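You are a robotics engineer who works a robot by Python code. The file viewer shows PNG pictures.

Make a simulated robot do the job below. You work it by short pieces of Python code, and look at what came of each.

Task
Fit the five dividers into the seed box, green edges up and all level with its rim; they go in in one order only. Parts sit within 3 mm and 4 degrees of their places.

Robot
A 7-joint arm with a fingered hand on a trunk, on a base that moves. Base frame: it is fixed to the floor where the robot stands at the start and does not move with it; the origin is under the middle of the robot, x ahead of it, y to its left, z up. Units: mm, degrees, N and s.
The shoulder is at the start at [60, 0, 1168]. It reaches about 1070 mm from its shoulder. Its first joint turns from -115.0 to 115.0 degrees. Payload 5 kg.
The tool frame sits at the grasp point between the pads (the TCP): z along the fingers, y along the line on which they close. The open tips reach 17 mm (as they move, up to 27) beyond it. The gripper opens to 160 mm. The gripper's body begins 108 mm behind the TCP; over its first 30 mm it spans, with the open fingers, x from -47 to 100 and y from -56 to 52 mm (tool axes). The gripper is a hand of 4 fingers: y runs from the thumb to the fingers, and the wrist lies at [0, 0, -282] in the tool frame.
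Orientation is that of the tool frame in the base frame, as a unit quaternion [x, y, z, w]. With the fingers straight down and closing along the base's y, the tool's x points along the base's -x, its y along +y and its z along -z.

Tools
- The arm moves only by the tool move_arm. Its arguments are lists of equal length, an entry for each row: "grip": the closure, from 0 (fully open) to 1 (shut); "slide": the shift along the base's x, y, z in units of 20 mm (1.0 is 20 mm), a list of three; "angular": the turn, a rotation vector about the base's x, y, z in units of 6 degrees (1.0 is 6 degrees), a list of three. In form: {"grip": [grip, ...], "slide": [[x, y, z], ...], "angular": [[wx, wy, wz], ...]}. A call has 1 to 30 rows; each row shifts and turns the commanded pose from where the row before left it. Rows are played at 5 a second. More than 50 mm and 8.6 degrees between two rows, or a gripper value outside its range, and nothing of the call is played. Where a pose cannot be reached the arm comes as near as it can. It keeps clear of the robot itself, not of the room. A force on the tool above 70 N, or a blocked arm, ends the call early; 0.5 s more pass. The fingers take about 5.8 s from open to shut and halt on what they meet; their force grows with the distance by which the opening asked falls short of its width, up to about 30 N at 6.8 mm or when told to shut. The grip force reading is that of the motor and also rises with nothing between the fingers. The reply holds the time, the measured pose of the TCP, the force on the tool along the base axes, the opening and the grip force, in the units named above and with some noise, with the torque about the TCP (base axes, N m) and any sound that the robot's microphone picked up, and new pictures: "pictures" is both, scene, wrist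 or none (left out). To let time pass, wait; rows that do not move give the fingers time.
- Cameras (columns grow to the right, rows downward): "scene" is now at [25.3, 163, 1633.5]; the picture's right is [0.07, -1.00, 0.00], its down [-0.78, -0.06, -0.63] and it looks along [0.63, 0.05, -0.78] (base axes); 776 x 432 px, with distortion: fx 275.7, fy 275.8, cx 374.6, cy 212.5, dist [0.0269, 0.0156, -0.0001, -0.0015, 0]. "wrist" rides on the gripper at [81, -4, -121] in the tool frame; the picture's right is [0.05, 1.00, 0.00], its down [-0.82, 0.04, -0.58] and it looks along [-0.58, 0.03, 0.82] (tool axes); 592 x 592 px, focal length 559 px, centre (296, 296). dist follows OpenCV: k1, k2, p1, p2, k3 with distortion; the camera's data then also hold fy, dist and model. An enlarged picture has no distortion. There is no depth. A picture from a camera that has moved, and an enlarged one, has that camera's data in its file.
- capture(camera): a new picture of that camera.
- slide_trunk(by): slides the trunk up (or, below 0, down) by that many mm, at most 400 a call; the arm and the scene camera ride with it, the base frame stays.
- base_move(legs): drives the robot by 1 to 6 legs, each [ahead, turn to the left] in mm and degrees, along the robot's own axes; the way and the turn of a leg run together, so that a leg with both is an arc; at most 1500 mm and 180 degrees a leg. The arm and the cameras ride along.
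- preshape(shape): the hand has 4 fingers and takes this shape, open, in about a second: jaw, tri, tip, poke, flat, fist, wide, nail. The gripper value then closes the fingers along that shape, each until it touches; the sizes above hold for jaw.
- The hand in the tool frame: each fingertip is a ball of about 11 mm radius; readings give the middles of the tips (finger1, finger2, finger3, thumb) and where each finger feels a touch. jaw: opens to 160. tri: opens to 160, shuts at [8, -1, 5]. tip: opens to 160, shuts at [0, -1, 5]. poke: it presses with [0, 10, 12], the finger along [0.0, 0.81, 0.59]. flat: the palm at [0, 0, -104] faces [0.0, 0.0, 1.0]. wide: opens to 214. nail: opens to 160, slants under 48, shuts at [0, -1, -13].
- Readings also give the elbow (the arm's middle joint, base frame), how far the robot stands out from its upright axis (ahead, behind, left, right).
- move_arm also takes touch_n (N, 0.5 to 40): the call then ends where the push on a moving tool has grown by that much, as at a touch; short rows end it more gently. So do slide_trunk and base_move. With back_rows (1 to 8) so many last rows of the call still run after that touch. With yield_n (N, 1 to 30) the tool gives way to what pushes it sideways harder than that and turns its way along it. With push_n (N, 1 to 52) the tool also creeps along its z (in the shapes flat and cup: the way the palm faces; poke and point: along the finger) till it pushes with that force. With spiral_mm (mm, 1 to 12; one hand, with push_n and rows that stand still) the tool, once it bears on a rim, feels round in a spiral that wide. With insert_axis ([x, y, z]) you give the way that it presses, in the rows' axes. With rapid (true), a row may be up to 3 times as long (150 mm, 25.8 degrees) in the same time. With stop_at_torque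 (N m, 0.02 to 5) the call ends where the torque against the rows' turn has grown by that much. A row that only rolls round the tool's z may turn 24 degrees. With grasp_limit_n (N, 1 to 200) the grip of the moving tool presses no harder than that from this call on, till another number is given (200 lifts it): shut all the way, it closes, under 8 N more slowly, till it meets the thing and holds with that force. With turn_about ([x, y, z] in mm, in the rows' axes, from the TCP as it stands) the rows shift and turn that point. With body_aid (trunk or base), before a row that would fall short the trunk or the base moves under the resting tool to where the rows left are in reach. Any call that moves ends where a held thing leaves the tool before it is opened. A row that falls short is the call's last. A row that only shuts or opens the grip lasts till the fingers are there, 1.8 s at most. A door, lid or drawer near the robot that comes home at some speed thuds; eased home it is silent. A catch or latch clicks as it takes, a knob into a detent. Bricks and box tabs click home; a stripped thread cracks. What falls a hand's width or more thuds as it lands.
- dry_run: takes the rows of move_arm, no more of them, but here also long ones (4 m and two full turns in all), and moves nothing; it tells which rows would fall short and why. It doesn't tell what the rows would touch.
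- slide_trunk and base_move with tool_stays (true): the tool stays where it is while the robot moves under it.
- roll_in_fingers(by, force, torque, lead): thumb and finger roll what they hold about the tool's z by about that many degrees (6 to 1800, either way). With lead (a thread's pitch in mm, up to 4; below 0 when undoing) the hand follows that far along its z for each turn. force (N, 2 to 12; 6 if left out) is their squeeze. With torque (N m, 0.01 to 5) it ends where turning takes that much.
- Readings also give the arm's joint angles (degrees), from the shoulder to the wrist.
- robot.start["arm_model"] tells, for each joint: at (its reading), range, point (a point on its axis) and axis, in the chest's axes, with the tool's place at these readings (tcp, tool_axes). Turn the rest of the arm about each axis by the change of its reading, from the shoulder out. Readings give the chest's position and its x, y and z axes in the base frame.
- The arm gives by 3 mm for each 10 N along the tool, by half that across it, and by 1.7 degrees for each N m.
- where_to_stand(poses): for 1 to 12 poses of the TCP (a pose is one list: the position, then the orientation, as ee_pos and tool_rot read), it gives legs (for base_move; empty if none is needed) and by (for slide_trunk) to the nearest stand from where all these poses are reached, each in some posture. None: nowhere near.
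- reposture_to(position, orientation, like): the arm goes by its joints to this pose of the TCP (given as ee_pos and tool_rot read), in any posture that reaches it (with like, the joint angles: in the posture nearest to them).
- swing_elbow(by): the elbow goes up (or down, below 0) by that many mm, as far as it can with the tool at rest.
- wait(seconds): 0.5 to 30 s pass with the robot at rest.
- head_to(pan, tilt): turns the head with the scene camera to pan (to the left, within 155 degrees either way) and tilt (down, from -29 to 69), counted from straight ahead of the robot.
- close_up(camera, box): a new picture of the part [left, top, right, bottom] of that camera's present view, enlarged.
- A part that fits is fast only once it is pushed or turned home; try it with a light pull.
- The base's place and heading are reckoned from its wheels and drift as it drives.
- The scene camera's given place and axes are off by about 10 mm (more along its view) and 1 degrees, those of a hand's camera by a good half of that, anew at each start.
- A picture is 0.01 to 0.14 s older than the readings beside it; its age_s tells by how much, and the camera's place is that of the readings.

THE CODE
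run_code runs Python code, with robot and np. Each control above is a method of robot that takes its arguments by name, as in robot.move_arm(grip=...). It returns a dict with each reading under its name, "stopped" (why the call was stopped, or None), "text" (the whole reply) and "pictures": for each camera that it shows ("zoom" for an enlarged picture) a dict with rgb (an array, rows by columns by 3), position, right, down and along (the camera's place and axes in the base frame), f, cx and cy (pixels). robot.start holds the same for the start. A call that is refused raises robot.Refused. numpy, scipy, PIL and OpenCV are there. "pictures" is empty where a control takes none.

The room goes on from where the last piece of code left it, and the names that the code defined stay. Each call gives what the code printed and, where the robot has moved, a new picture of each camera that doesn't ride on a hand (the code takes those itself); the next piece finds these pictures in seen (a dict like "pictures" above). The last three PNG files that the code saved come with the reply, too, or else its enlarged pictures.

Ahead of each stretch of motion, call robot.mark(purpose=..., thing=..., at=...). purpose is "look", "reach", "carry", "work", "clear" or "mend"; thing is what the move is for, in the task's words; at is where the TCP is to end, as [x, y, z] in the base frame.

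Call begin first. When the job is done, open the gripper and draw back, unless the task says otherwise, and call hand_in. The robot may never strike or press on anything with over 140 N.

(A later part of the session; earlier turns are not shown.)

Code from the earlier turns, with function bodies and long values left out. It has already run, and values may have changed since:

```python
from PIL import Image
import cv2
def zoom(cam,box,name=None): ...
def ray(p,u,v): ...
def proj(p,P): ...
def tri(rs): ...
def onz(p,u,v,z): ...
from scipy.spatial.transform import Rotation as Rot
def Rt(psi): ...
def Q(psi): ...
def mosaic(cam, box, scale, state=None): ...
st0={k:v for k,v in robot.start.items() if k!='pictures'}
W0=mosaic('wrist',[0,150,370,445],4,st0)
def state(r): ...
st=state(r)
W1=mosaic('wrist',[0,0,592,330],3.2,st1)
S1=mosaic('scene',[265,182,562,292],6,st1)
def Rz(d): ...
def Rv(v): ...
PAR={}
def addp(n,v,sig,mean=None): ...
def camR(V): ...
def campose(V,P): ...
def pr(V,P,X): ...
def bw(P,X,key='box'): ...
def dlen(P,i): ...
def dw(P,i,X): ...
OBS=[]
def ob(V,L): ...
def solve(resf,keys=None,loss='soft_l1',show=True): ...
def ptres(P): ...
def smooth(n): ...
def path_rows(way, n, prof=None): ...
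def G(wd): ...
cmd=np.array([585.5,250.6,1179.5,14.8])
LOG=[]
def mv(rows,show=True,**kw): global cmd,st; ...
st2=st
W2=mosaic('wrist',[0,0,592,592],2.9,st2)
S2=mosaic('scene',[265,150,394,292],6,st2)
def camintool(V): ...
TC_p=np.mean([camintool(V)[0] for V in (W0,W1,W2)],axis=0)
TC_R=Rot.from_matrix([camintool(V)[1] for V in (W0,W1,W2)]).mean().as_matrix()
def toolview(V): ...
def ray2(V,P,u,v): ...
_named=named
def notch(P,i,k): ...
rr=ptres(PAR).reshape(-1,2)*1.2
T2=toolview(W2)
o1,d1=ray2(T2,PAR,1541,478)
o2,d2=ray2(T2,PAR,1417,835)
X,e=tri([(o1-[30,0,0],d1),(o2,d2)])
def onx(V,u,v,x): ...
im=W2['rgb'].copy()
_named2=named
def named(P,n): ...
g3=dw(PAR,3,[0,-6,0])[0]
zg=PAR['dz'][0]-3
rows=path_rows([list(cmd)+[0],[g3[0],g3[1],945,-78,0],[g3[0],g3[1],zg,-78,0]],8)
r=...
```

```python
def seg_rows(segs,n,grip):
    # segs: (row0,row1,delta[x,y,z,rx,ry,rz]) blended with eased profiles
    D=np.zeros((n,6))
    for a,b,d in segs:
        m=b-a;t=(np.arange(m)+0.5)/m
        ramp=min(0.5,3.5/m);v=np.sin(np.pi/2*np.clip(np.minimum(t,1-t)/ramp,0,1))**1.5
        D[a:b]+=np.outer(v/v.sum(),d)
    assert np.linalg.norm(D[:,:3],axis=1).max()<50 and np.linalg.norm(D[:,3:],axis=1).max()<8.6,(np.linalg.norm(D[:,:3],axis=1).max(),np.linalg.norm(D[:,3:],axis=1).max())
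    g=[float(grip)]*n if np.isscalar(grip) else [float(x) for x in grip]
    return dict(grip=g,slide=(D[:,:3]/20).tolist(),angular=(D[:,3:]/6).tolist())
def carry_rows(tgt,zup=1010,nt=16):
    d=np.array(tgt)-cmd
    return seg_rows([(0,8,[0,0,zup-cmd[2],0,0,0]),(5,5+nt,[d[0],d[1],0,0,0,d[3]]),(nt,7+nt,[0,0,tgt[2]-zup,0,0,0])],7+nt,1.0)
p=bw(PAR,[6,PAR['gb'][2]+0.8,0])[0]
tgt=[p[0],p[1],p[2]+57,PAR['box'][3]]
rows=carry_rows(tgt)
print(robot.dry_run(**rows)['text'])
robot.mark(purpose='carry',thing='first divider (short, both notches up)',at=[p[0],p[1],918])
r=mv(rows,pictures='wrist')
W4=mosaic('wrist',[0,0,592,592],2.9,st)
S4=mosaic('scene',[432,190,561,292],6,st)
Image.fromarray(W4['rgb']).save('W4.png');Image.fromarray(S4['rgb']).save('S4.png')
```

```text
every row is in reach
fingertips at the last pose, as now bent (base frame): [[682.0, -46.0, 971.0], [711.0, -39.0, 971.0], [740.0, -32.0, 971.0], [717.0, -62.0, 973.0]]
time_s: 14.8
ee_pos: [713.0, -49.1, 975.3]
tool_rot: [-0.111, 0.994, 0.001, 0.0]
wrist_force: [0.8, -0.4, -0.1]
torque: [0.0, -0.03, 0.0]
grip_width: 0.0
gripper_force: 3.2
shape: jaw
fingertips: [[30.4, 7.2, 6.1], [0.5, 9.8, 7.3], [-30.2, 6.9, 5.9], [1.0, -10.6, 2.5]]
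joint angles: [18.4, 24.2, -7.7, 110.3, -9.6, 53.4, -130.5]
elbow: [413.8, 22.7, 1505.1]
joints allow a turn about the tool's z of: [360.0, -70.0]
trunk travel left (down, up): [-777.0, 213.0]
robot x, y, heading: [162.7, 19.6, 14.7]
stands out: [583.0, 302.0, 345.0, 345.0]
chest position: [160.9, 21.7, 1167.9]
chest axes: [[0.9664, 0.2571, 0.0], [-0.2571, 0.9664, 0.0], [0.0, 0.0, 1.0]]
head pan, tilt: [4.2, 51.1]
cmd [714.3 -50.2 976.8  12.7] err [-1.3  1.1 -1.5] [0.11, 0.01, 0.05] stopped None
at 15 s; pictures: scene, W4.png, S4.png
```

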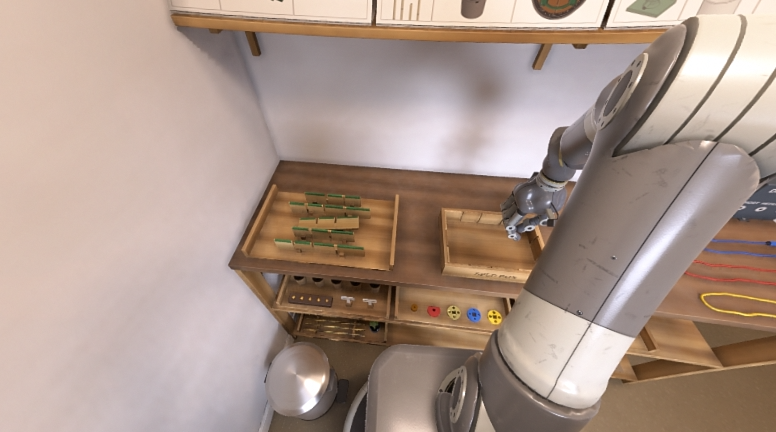

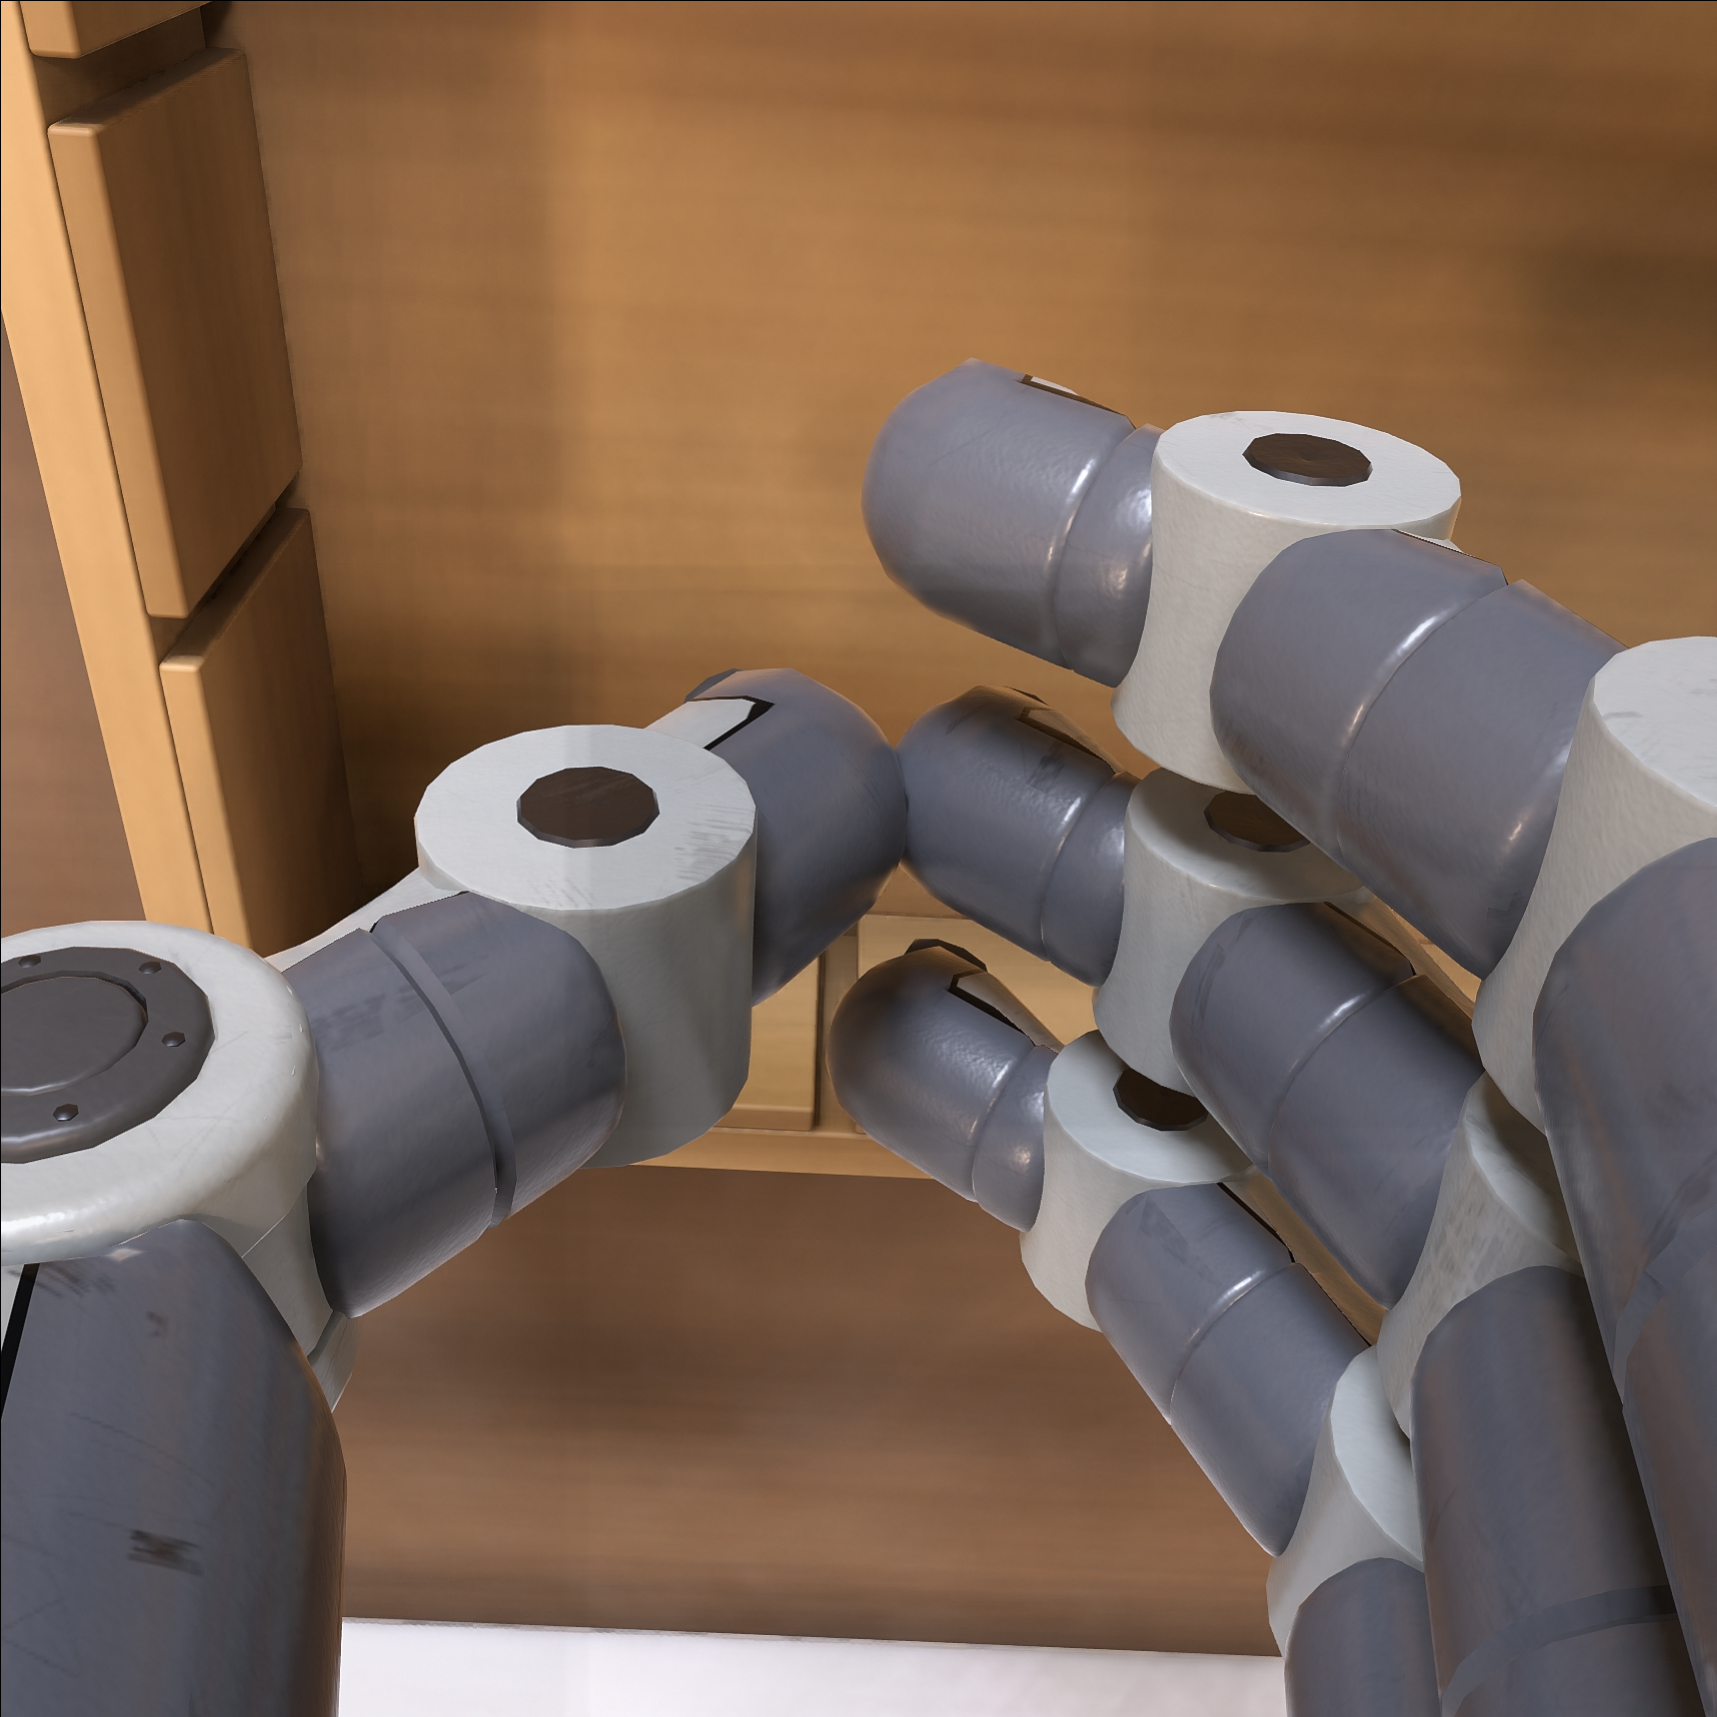

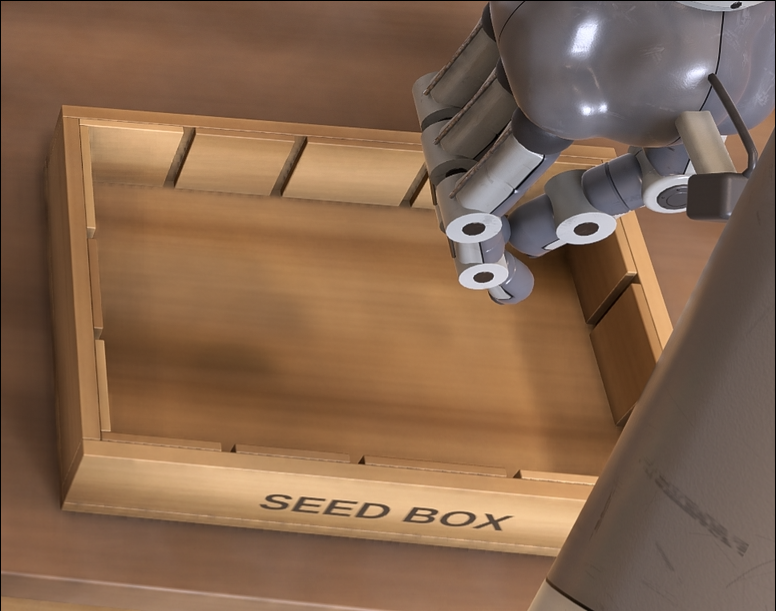

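```python
S4t=mosaic('scene',[262,186,391,258],6,st)
Image.fromarray(S4t['rgb']).resize((1552,872),Image.LANCZOS).save('t.png')
print(S4t['rgb'].shape,S4t['position'])
za=zoom('scene',[292,202,368,245],'za.png')
```

```text
(436, 776, 3) [ 143.3  185.7 1633.6]
at 15 s; pictures: t.png, za.png
```

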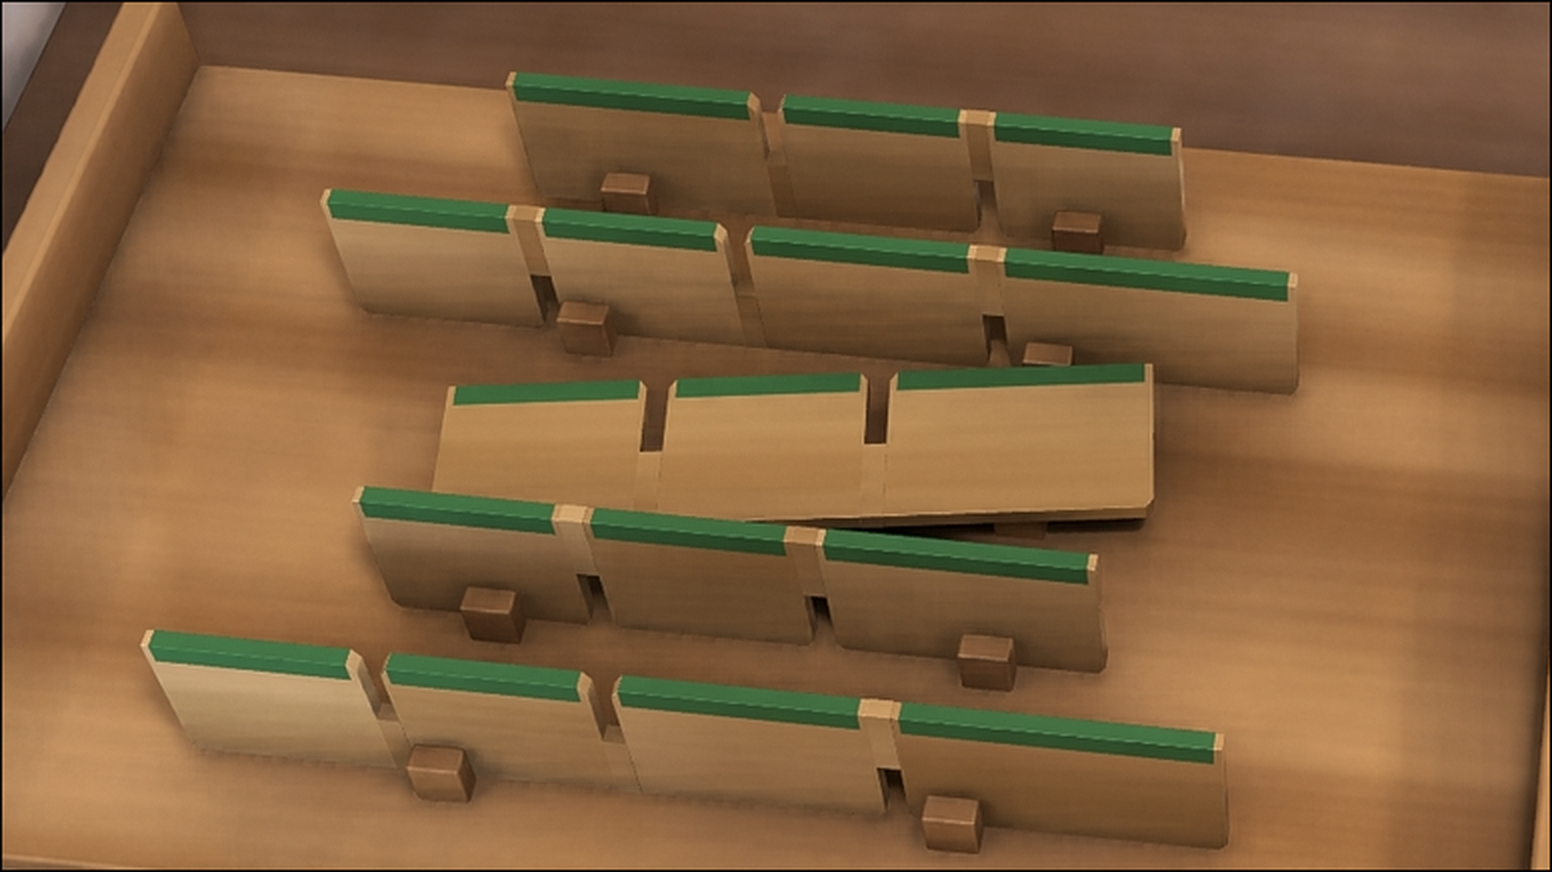

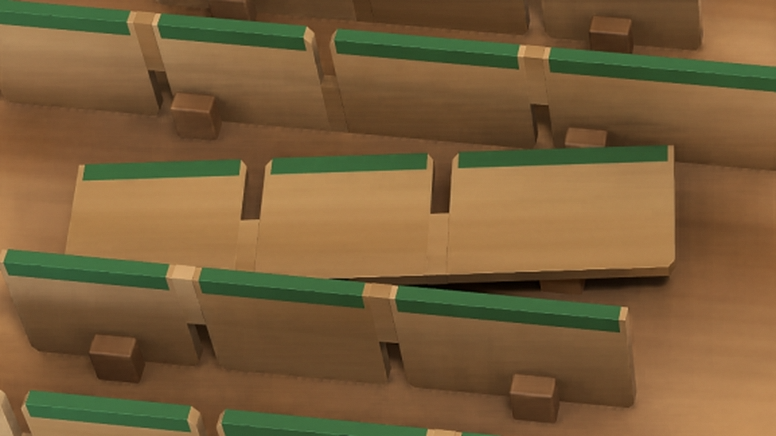

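```python
addp('j4',[0]*6,np.array([.7,.7,.7,.12,.12,.12]));W4['jit']='j4'
_named3=named
def named(P,n):
    A,B=P['AB'];l=P['l'][0];g=P['g'][0];H=P['H'][0]
    if n[0]=='gR': return bw(P,[P['ga'][n[1]]+n[2]*g/2,-B,0])[0]
    if n[0]=='gRl': return bw(P,[P['ga'][n[1]]+n[2]*g/2,-B+l,0])[0]
    if n[0]=='gRb': return bw(P,[P['ga'][n[1]]+n[2]*g/2,-B+l,-H])[0]
    return _named3(P,n)
ob(W4,[(('gR',0,-1),(30,56)),(('gR',0,1),(46,125)),(('gR',1,-1),(148,617)),(('gR',1,1),(159,661)),(('gRl',0,-1),(80,59)),(('gRl',0,1),(96,127)),(('gRl',1,-1),(188,619)),(('gRl',1,1),(197,663)),(('gRb',0,1),(245,52)),(('gRb',1,-1),(302,471)),(('gRb',1,1),(309,511)),(('gF',2,-1),(814,1131)),(('gF',2,1),(856,1133)),(('gFb',2,1),(859,915))])
for n,V in (('js1',S1),('js4',S4t)): addp(n,[0]*6,np.array([.7,.7,.7,.05,.05,.05]));V['jit']=n
for i,(a,b) in enumerate([((143,637),(1224,741)),((354,494),(1098,562)),None and (0,0) or ((0,0),(0,0)),((322,196),(1298,279)),((507,78),(1181,134))]):
    if i!=2: ob(S4t,[(('D',i+1,1),np.array(a)/2-0.25),(('D',i+1,-1),np.array(b)/2-0.25)])
o=solve(ptres)
rr=ptres(PAR).reshape(-1,2)*1.2;print(np.sqrt((rr**2).mean()),[(OBS[i][1],rr[i]) for i in np.argsort(-np.abs(rr).max(1))[:6]])
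def onz2(V,u,v,z):
    o,d=ray2(V,PAR,u,v);return o+d*(z-o[2])/d[2]
def toD3(X): return (np.array(X)-np.r_[PAR['D3'][:2],PAR['dz'][0]])@Rz(PAR['D3'][2])
# holder block top corners (near right block of D3) seen in W1 and W2; divider bottom corners
print('block',toD3(tri([ray2(W1,PAR,1668,549),ray2(W2,PAR,783,851)])[0]),toD3(tri([ray2(W1,PAR,1718,554),ray2(W2,PAR,785,777)])[0]))
print('block D1',toD3(tri([ray2(W1,PAR,1820,101),ray2(S4t,PAR,978/2,823/2)])[0]),toD3(tri([ray2(W1,PAR,1797,81),ray2(S4t,PAR,980/2,853/2)])[0]))
for dzz in (-30,-32,-34):
    P4=np.array([toD3(onz2(S4t,a/2,b/2,PAR['dz'][0]+dzz)) for a,b in [(448,387),(1153,364),(1154,499),(1146,507),(760,519),(432,491)]]);print(P4,np.linalg.norm(P4[0]-P4[1]),np.linalg.norm(P4[3]-P4[1]))
```

```text
wrist [-1.02, -0.6, -0.52, 0.3, -0.03, -0.59] +- [0.27, 0.27, 0.45, 0.1, 0.09, 0.09]
scene [-6.71, 6.13, 1.38, -0.04, 0.35, 0.5] +- [1.69, 1.85, 1.31, 0.11, 0.1, 0.09]
odo [-3.54, -0.44, -0.02] +- [0.76, 0.94, 0.07]
box [695.71, -1.44, 919.4, 12.55] +- [0.66, 0.62, 0.77, 0.09]
AB [100.01, 140.03] +- [0.21, 0.26]
t [8.89] +- [0.11]
l [4.89] +- [0.08]
g [6.45] +- [0.08]
H [48.83] +- [0.22]
Hb [57.77] +- [0.56]
ga [-40.17, 21.96] +- [0.17, 0.14]
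gb [80.21, 20.08, -51.97] +- [0.21, 0.18, 0.17]
dz [918.58] +- [0.78]
cl [0.76] +- [0.22]
D1 [511.45, 494.8, 12.13, 0.0] +- [0.67, 0.64, 0.14, 1.5]
D2 [560.35, 505.32, 12.08, 0.0] +- [0.63, 0.62, 0.13, 1.5]
D3 [609.39, 515.84, 12.02, 0.0] +- [0.63, 0.63, 0.13, 1.5]
D4 [658.31, 526.34, 12.1, 0.0] +- [0.68, 0.65, 0.12, 1.5]
D5 [707.29, 536.63, 11.98, 0.0] +- [0.81, 0.73, 0.23, 1.5]
j0 [-0.18, 0.16, -0.13, -0.01, -0.03, -0.03] +- [0.59, 0.59, 0.6, 0.08, 0.08, 0.08]
j1 [0.36, -0.11, -0.06, 0.04, -0.04, 0.0] +- [0.53, 0.57, 0.51, 0.09, 0.08, 0.07]
j2 [-0.45, -0.05, -0.11, -0.04, 0.0, -0.01] +- [0.6, 0.64, 0.57, 0.11, 0.1, 0.08]
th [6.0] +- [1.0]
gw [5.18] +- [0.04]
j4 [0.44, -0.05, 0.35, -0.07, 0.06, -0.06] +- [0.6, 0.62, 0.54, 0.09, 0.09, 0.09]
js1 [-0.22, 0.2, -0.11, 0.01, 0.01, 0.01] +- [0.58, 0.59, 0.54, 0.04, 0.04, 0.04]
js4 [0.1, 0.05, -0.23, -0.0, 0.01, -0.01] +- [0.6, 0.6, 0.62, 0.04, 0.04, 0.04]
0.8233875502845802 [(('X', (0, -26.5, 4)), array([-3.6,  0.5])), (('X', (-30, 24.3, 6)), array([ 3.1, -1. ])), (('gRl', 1, 1), array([0.9, 2.7])), (('gR', 1, 1), array([-0.8,  2.5])), (('X', (0, 24.3, 6)), array([ 2.2, -1.5])), (('b', 'NR'), array([-0. , -2.2]))]
block [ -9.9 -74.5 -33. ] [ -9.9 -61.4 -34. ]
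block D1 [-109.2  -75.3  -36.4] [-110.6  -75.3  -50. ]
[[   8.9   97.6  -30. ]
 [  39.5  -99.   -30. ]
 [  -7.1 -106.3  -30. ]
 [ -10.  -104.5  -30. ]
 [ -25.9   -0.1  -30. ]
 [ -26.8   91.8  -30. ]] 198.92991979657032 49.81169575367002
[[  10.4   98.5  -32. ]
 [  41.   -98.6  -32. ]
 [  -5.7 -106.   -32. ]
 [  -8.6 -104.2  -32. ]
 [ -24.5    0.5  -32. ]
 [ -25.4   92.6  -32. ]] 199.46766869296061 49.94634711454269
[[  11.9   99.3  -34. ]
 [  42.5  -98.3  -34. ]
 [  -4.3 -105.7  -34. ]
 [  -7.2 -103.9  -34. ]
 [ -23.2    1.1  -34. ]
 [ -24.1   93.5  -34. ]] 200.00541758935083 50.08099847541516
at 15 s; pictures: none, as the robot has not moved
```

```python
def fromD3(X): return np.array(X)@Rz(PAR['D3'][2]).T+np.r_[PAR['D3'][:2],PAR['dz'][0]]
pc=fromD3(np.array([24.2,-0.7,-32.5])-11*np.array([0.988,0.154,0]))
print(pc)
robot.mark(purpose='mend',thing='fallen first divider',at=[pc[0],pc[1],pc[2]-13])
r=robot.preshape(shape='wide');print(r['text'])
tgt=np.array([pc[0],pc[1],945,PAR['D3'][2]+8.85]);d=tgt-cmd
rows=seg_rows([(0,16,[d[0],d[1],0,0,0,d[3]]),(10,17,[0,0,d[2],0,0,0])],17,0.0)
print(robot.dry_run(**rows)['text'])
r=mv(rows,pictures='wrist')
W5=mosaic('wrist',[0,0,592,592],2.9,st)
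S5=mosaic('scene',[262,150,391,262],6,st)
Image.fromarray(W5['rgb']).save('W5.png');Image.fromarray(S5['rgb']).save('S5.png')
```

```text
[622.9 516.3 886.1]
time_s: 15.7
ee_pos: [713.1, -49.0, 975.4]
tool_rot: [-0.111, 0.994, 0.001, 0.0]
wrist_force: [0.3, -0.6, 0.1]
torque: [0.01, 0.01, -0.01]
grip_width: 170.4
gripper_force: 0.0
shape: wide
fingertips: [[30.0, 113.5, -8.8], [-0.4, 114.4, -7.7], [-30.0, 114.8, -9.8], [1.1, -113.9, -10.4]]
joint angles: [18.4, 24.2, -7.7, 110.3, -9.6, 53.5, -130.5]
elbow: [413.8, 22.7, 1505.1]
trunk travel left (down, up): [-777.0, 213.0]
robot x, y, heading: [162.7, 19.6, 14.7]
stands out: [583.0, 302.0, 345.0, 345.0]
chest position: [160.9, 21.7, 1167.9]
chest axes: [[0.9664, 0.2572, 0.0], [-0.2572, 0.9664, 0.0], [0.0001, 0.0, 1.0]]
head pan, tilt: [4.2, 51.1]
every row is in reach
fingertips at the last pose, as now bent (base frame): [[553.0, 614.0, 956.0], [580.0, 627.0, 956.0], [608.0, 638.0, 956.0], [664.0, 406.0, 960.0]]
time_s: 19.5
ee_pos: [622.2, 517.8, 944.7]
tool_rot: [-0.182, 0.983, -0.001, -0.003]
wrist_force: [0.1, 1.4, -0.1]
torque: [-0.01, 0.01, 0.02]
grip_width: 213.7
gripper_force: 0.0
shape: wide
fingertips: [[30.0, 119.6, -11.9], [0.3, 117.9, -10.9], [-29.1, 119.3, -12.7], [0.0, -120.0, -16.1]]
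joint angles: [-32.0, 42.0, 4.4, 84.5, -20.5, 62.9, -75.7]
elbow: [416.5, 252.2, 1428.6]
joints allow a turn about the tool's z of: [330.0, -110.0]
trunk travel left (down, up): [-777.0, 213.0]
robot x, y, heading: [162.7, 19.6, 14.7]
stands out: [633.0, 302.0, 497.0, 345.0]
chest position: [161.0, 22.0, 1168.0]
chest axes: [[0.9664, 0.2572, -0.0002], [-0.2572, 0.9664, -0.0002], [0.0002, 0.0003, 1.0]]
head pan, tilt: [4.2, 51.1]
cmd [622.9 516.3 945.   20.9] err [-0.7  1.5 -0.3] [-0.18, 0.32, 0.1] stopped None
at 20 s; pictures: scene, W5.png, S5.png
```

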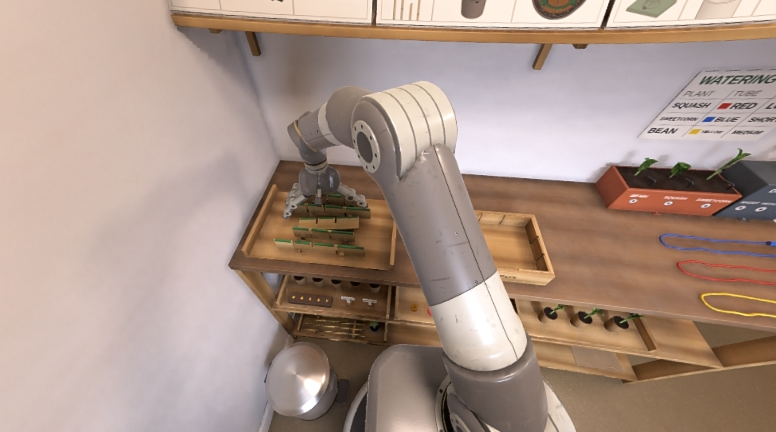

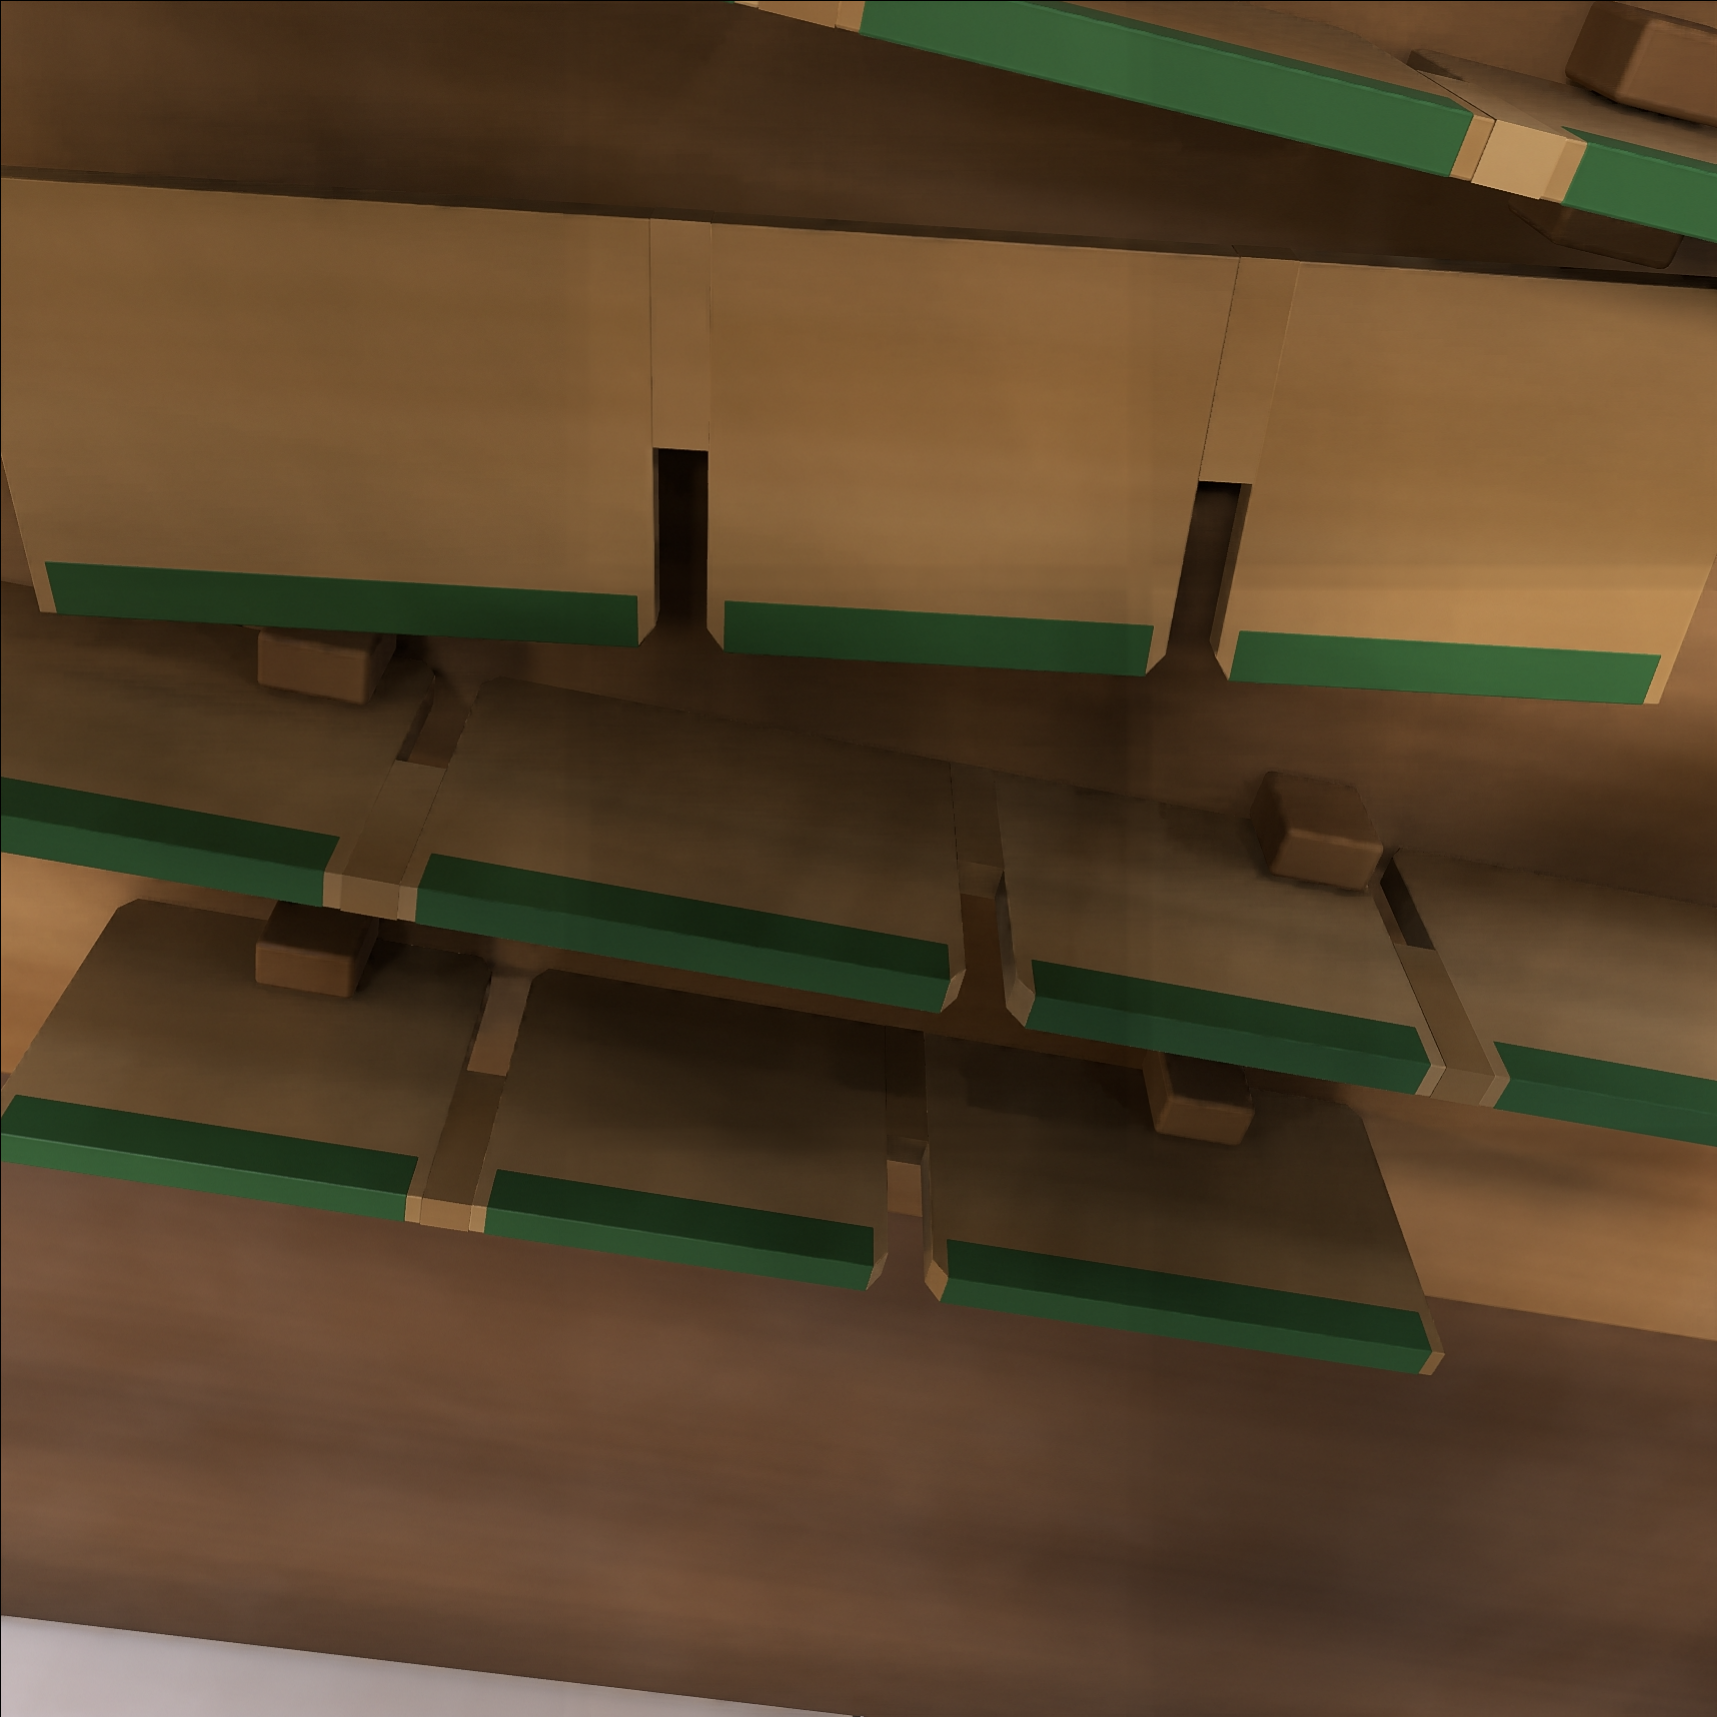

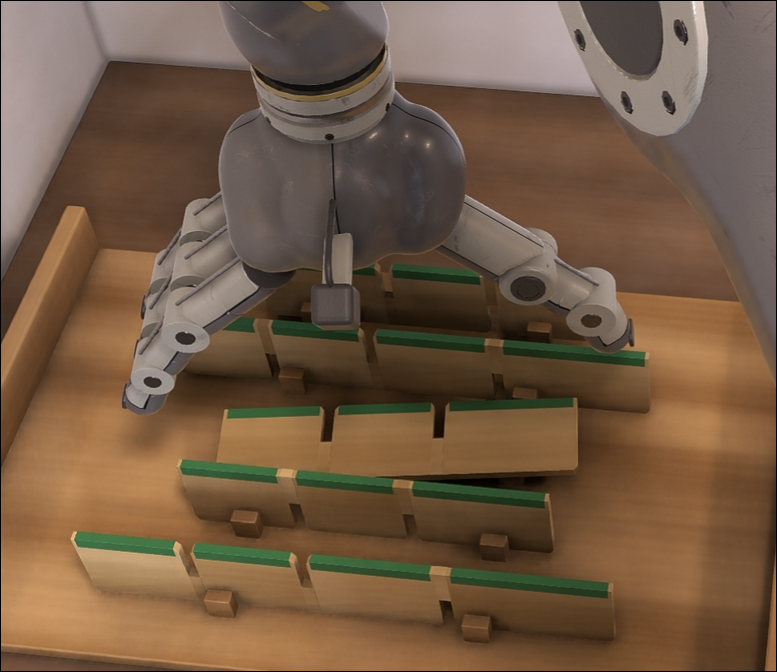

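```python
addp('j5',[0]*6,np.array([.7,.7,.7,.12,.12,.12]));W5['jit']='j5'
addp('js5',[0]*6,np.array([.7,.7,.7,.05,.05,.05]));S5['jit']='js5'
addp('th',5,0.5);addp('Hd',49,2);addp('gd',7,1);addp('nw',6.2,1);addp('nd',25,2);addp('ch',2.0,1)
# free plate pose: origin top-edge centre, axes as for a standing divider; [x,y,z,yaw,roll(about long axis),pitch]
c0=fromD3([24.2,-0.7,-32.5]);addp('F3',list(c0)+[20.9,90,0],10)
def fw(P,key,X):
    d=P[key];return np.atleast_2d(X)@(Rz(d[3])@Rv([d[5],0,0])@Rv([0,d[4],0])).T+d[:3]
def dloc(P,i,what,k,sgn,side):
    # side: -1 near face, +1 far face, 0 middle
    x=side*P['th'][0]/2;H=P['Hd'][0]
    if what=='end': return [x,sgn*dlen(P,i),0]
    if what=='gend': return [x,sgn*(dlen(P,i)-P['ch'][0]),-P['gd'][0]]
    if what=='gend0': return [x,sgn*(dlen(P,i)-P['ch'][0]),0]
    if what=='g0': return [x,notch(P,i,k)+sgn*P['gw'][0],0]
    if what=='g1': return [x,notch(P,i,k)+sgn*P['gw'][0],-P['gd'][0]]
    if what=='nU': return [x,notch(P,i,k)+sgn*P['nw'][0]/2,-P['nd'][0]]
    if what=='nD': return [x,notch(P,i,k)+sgn*P['nw'][0]/2,-H+P['nd'][0]]
    if what=='nb': return [x,notch(P,i,k)+sgn*P['nw'][0]/2,-H]
_named4=named
def named(P,n):
    if n[0]=='P':
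        X=dloc(P,*n[2:]);return (dw(P,n[2],X) if n[1] is None else fw(P,n[1],X))[0]
    return _named4(P,n)
def obp(V,key,i,side,L): ob(V,[(('P',key,i,w_,k,s_,side),uv) for w_,k,s_,uv in L])
obp(W5,'F3',3,-1,[('end',0,-1,(40,611)),('end',0,1,(1659,703)),('gend',0,-1,(45,561)),('gend',0,1,(1661,655)),('g0',1,-1,(638,646)),('g0',1,1,(723,651)),('g1',1,-1,(638,596)),('g1',1,1,(724,600)),('g0',0,-1,(1145,676)),('g0',0,1,(1229,680)),('g1',0,-1,(1154,625)),('g1',0,1,(1239,630)),
 ('nU',1,-1,(653,447)),('nU',1,1,(709,451)),('nU',0,-1,(1198,480)),('nU',0,1,(1253,484)),('nb',1,-1,(650,218)),('nb',1,1,(711,222)),('nb',0,-1,(1240,257)),('nb',0,1,(1301,261))])
obp(W5,None,4,-1,[('g1',2,-1,(340,837)),('g1',2,1,(431,853)),('g1',1,-1,(948,945)),('g1',1,1,(1032,960)),('g1',0,-1,(1416,1027)),('g1',0,1,(1493,1041)),('g0',2,-1,(324,872)),('g0',2,1,(417,888)),('g0',1,-1,(951,981)),('g0',1,1,(1035,996)),('g0',0,-1,(1431,1065)),('g0',0,1,(1510,1078))])
obp(W5,None,4,1,[('g0',2,-1,(323,906)),('g0',2,1,(415,922)),('g0',1,-1,(940,1013)),('g0',1,1,(1025,1027)),('g0',0,-1,(1415,1094)),('g0',0,1,(1493,1107))])
obp(W5,None,5,-1,[('g1',0,-1,(419,1158)),('g1',0,1,(497,1169)),('g1',1,-1,(874,1228)),('g1',1,1,(947,1239)),('gend',0,1,(1419,1312)),('gend',0,-1,(16,1094)),('end',0,1,(1445,1354))])
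obp(W5,None,5,1,[('g0',0,-1,(405,1221)),('g0',0,1,(484,1233)),('g0',1,-1,(866,1290)),('g0',1,1,(940,1301)),('end',0,1,(1431,1375))])
obp(W5,None,2,1,[('g0',0,-1,(1450,176)),('g0',0,1,(1562,203))]);obp(W5,None,2,-1,[('g0',0,-1,(1475,114)),('g0',0,1,(1588,143))])
obp(S5,'F3',3,-1,[('end',0,-1,(577,398)),('end',0,1,(224,409))])
obp(S4t,'F3',3,-1,[('end',0,-1,(576.3,181.8)),('end',0,1,(223.8,193.3))])
ob(S5,[(('D',1,1),(71,535)),(('D',1,-1),(612,587)),(('D',2,1),(177,463)),(('D',2,-1),(549,497)),(('D',4,-1),(649,355))])
o=solve(ptres)
rr=ptres(PAR).reshape(-1,2)*1.2;print(np.sqrt((rr**2).mean()),[(OBS[i][1],rr[i]) for i in np.argsort(-np.abs(rr).max(1))[:6]])
def toolpose(V):
    p,R=campose(V,PAR);pt,Rc=campose(toolview(V),PAR);Rw=R@Rc.T;return p-Rw@pt,Rw
tp,tR=toolpose(W5);print('tool',tp,Rot.from_matrix(tR@Rt(cmd[3]).T).as_rotvec(degrees=True).round(2).tolist())
def scene_on_toolx(V,u,v,x):
    o,d=ray2(V,PAR,u,v);o=tR.T@(o-tp);d=tR.T@d;return o+d*(x-o[0])/d[0]
print([scene_on_toolx(S5,*a) for a in [(592,320,13),(527,288,15),(152,381,41.3),(186,337,42)]])
L=dlen(PAR,3);print((fw(PAR,'F3',[[0,L,0],[0,-L,0],[0,L,-49],[0,-L,-49]])-tp)@tR)
```

```text
wrist [-1.2, -0.62, -0.81, 0.29, 0.02, -0.61] +- [0.23, 0.23, 0.43, 0.08, 0.08, 0.08]
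scene [-7.35, 6.43, 0.62, -0.02, 0.36, 0.49] +- [1.47, 1.7, 1.2, 0.1, 0.09, 0.08]
odo [-3.94, -0.32, -0.04] +- [0.69, 0.87, 0.06]
box [695.61, -1.33, 919.32, 12.57] +- [0.63, 0.6, 0.73, 0.09]
AB [100.16, 140.21] +- [0.19, 0.23]
t [8.89] +- [0.11]
l [4.89] +- [0.08]
g [6.45] +- [0.08]
H [48.88] +- [0.21]
Hb [57.8] +- [0.55]
ga [-40.14, 22.07] +- [0.1, 0.09]
gb [80.33, 20.16, -52.12] +- [0.18, 0.12, 0.14]
dz [918.65] +- [0.63]
cl [0.89] +- [0.15]
D1 [510.91, 495.31, 12.16, 0.0] +- [0.54, 0.51, 0.12, 1.5]
D2 [559.85, 505.85, 12.13, -0.13] +- [0.5, 0.47, 0.12, 1.35]
D3 [608.97, 516.38, 12.05, 0.0] +- [0.51, 0.48, 0.12, 1.5]
D4 [657.99, 526.78, 12.1, 0.58] +- [0.53, 0.5, 0.1, 0.74]
D5 [706.97, 537.37, 12.06, 0.55] +- [0.59, 0.53, 0.13, 1.18]
j0 [-0.26, 0.26, 0.03, -0.02, -0.03, -0.03] +- [0.57, 0.57, 0.59, 0.08, 0.08, 0.08]
j1 [0.19, 0.03, 0.08, 0.06, -0.03, 0.0] +- [0.51, 0.56, 0.49, 0.08, 0.08, 0.07]
j2 [-0.73, 0.25, 0.03, 0.01, 0.02, -0.02] +- [0.51, 0.55, 0.46, 0.09, 0.1, 0.07]
th [4.97] +- [0.06]
gw [5.18] +- [0.02]
j4 [0.55, 0.05, 0.18, -0.09, 0.06, -0.07] +- [0.6, 0.61, 0.52, 0.09, 0.09, 0.08]
js1 [-0.33, 0.23, -0.07, 0.01, 0.02, 0.01] +- [0.56, 0.58, 0.53, 0.04, 0.04, 0.04]
js4 [0.05, 0.12, -0.26, 0.0, 0.01, -0.0] +- [0.59, 0.58, 0.62, 0.04, 0.04, 0.04]
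j5 [0.46, -0.63, -0.26, 0.0, -0.06, 0.0] +- [0.48, 0.48, 0.46, 0.08, 0.1, 0.07]
js5 [0.07, -0.03, -0.12, -0.0, 0.0, -0.01] +- [0.59, 0.58, 0.63, 0.04, 0.04, 0.04]
Hd [50.05] +- [0.16]
gd [6.79] +- [0.07]
nw [6.39] +- [0.1]
nd [25.26] +- [0.13]
ch [2.1] +- [0.12]
F3 [632.21, 520.13, 887.11, 20.9, 89.97, 0.03] +- [0.54, 0.49, 0.66, 0.11, 0.48, 0.14]
0.7031727332693867 [(('X', (-30, 24.3, 6)), array([ 3. , -1.4])), (('gRl', 1, 1), array([1. , 2.9])), (('gR', 1, 1), array([-0.7,  2.7])), (('X', (0, -26.5, 4)), array([-2.5,  0.5])), (('X', (30, 24.3, 6)), array([-0.6,  2.4])), (('X', (0, 24.3, 6)), array([ 2.3, -1.4]))]
tool [620.6 517.2 945. ] [-0.05, 0.24, 0.03]
[array([  13. , -112.5,  -40.5]), array([ 15. , -81.2, -68.6]), array([ 41.3, 107.7, -37.1]), array([ 42. ,  83.1, -70.6])]
[[ -12.1   97.8   57.9]
 [ -12.1 -100.7   57.9]
 [  36.9   97.8   58.1]
 [  36.9 -100.7   58.1]]
at 20 s; pictures: none, as the robot has not moved
```

```python
def brief(r):
    for k in ('time_s','ee_pos','wrist_force','mean force','torque','grip_width','gripper_force','fingertips','touch','sound','joint angles'):
        if k in r: print(' ',k,r[k])
    ex=[k for k in r if k not in st0 and k not in('pictures','mean force','touch',"joints allow a turn about the tool's z of")]
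    for k in ex: print('  !',k,r[k])
def GW(wd): return 1-wd/214
d=Rt(cmd[3])@np.array([-0.7,-1.0,0]);d[2]=878.5-cmd[2]
rows=seg_rows([(0,4,[d[0],d[1],0,0,0,0]),(0,14,[0,0,d[2],0,0,0])],14,GW(209))
r=mv(rows,show=False,touch_n=3,pictures='wrist');brief(r)
Image.fromarray(r['pictures']['wrist']['rgb']).save('w0.png')
if not r['stopped']:
    Z3=[[0,0,0]]
    r=mv(dict(grip=[GW(195)],slide=Z3,angular=Z3),show=False,grasp_limit_n=6,pictures='wrist');brief(r)
    W6=mosaic('wrist',[0,0,592,592],1.95,st);Image.fromarray(W6['rgb']).save('W6.png')
S6=mosaic('scene',[262,165,391,262],6,st);Image.fromarray(S6['rgb']).save('S6.png')
```

```text
cmd [623.9 515.6 878.5  20.9] err [-2.8  0.6 -0.7] [-0.04, 0.23, 0.1] stopped None
  time_s 23.3
  ee_pos [621.1, 516.2, 877.8]
  wrist_force [-0.8, 0.5, -0.3]
  torque [-0.01, 0.03, -0.01]
  grip_width 207.9
  gripper_force 0.0
  fingertips [[29.9, 115.1, -10.1], [-0.3, 115.0, -10.2], [-30.0, 115.3, -10.4], [-0.4, -117.0, -13.3]]
  joint angles [-32.7, 47.7, 3.2, 85.5, -17.5, 54.9, -73.7]
cmd [623.9 515.6 878.5  20.9] err [-2.7  0.4 -0.3] [-0.04, 0.23, 0.1] stopped None
  time_s 24.2
  ee_pos [621.2, 516.0, 878.2]
  wrist_force [0.1, -0.1, 0.1]
  mean force [0.22, -0.26, 0.06]
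  torque [-0.02, 0.0, -0.02]
  grip_width 200.5
  gripper_force 6.4
  fingertips [[30.1, 111.0, -8.0], [0.4, 111.0, -7.3], [-30.3, 108.7, -6.6], [0.1, -109.3, -7.8]]
  touch [[30.3, 100.1, -10.9], [0.8, 99.6, -10.7], None, [-0.7, -97.8, -11.8]]
  joint angles [-32.7, 47.7, 3.2, 85.5, -17.5, 54.9, -73.7]
at 24 s; pictures: scene, w0.png, W6.png, S6.png
```

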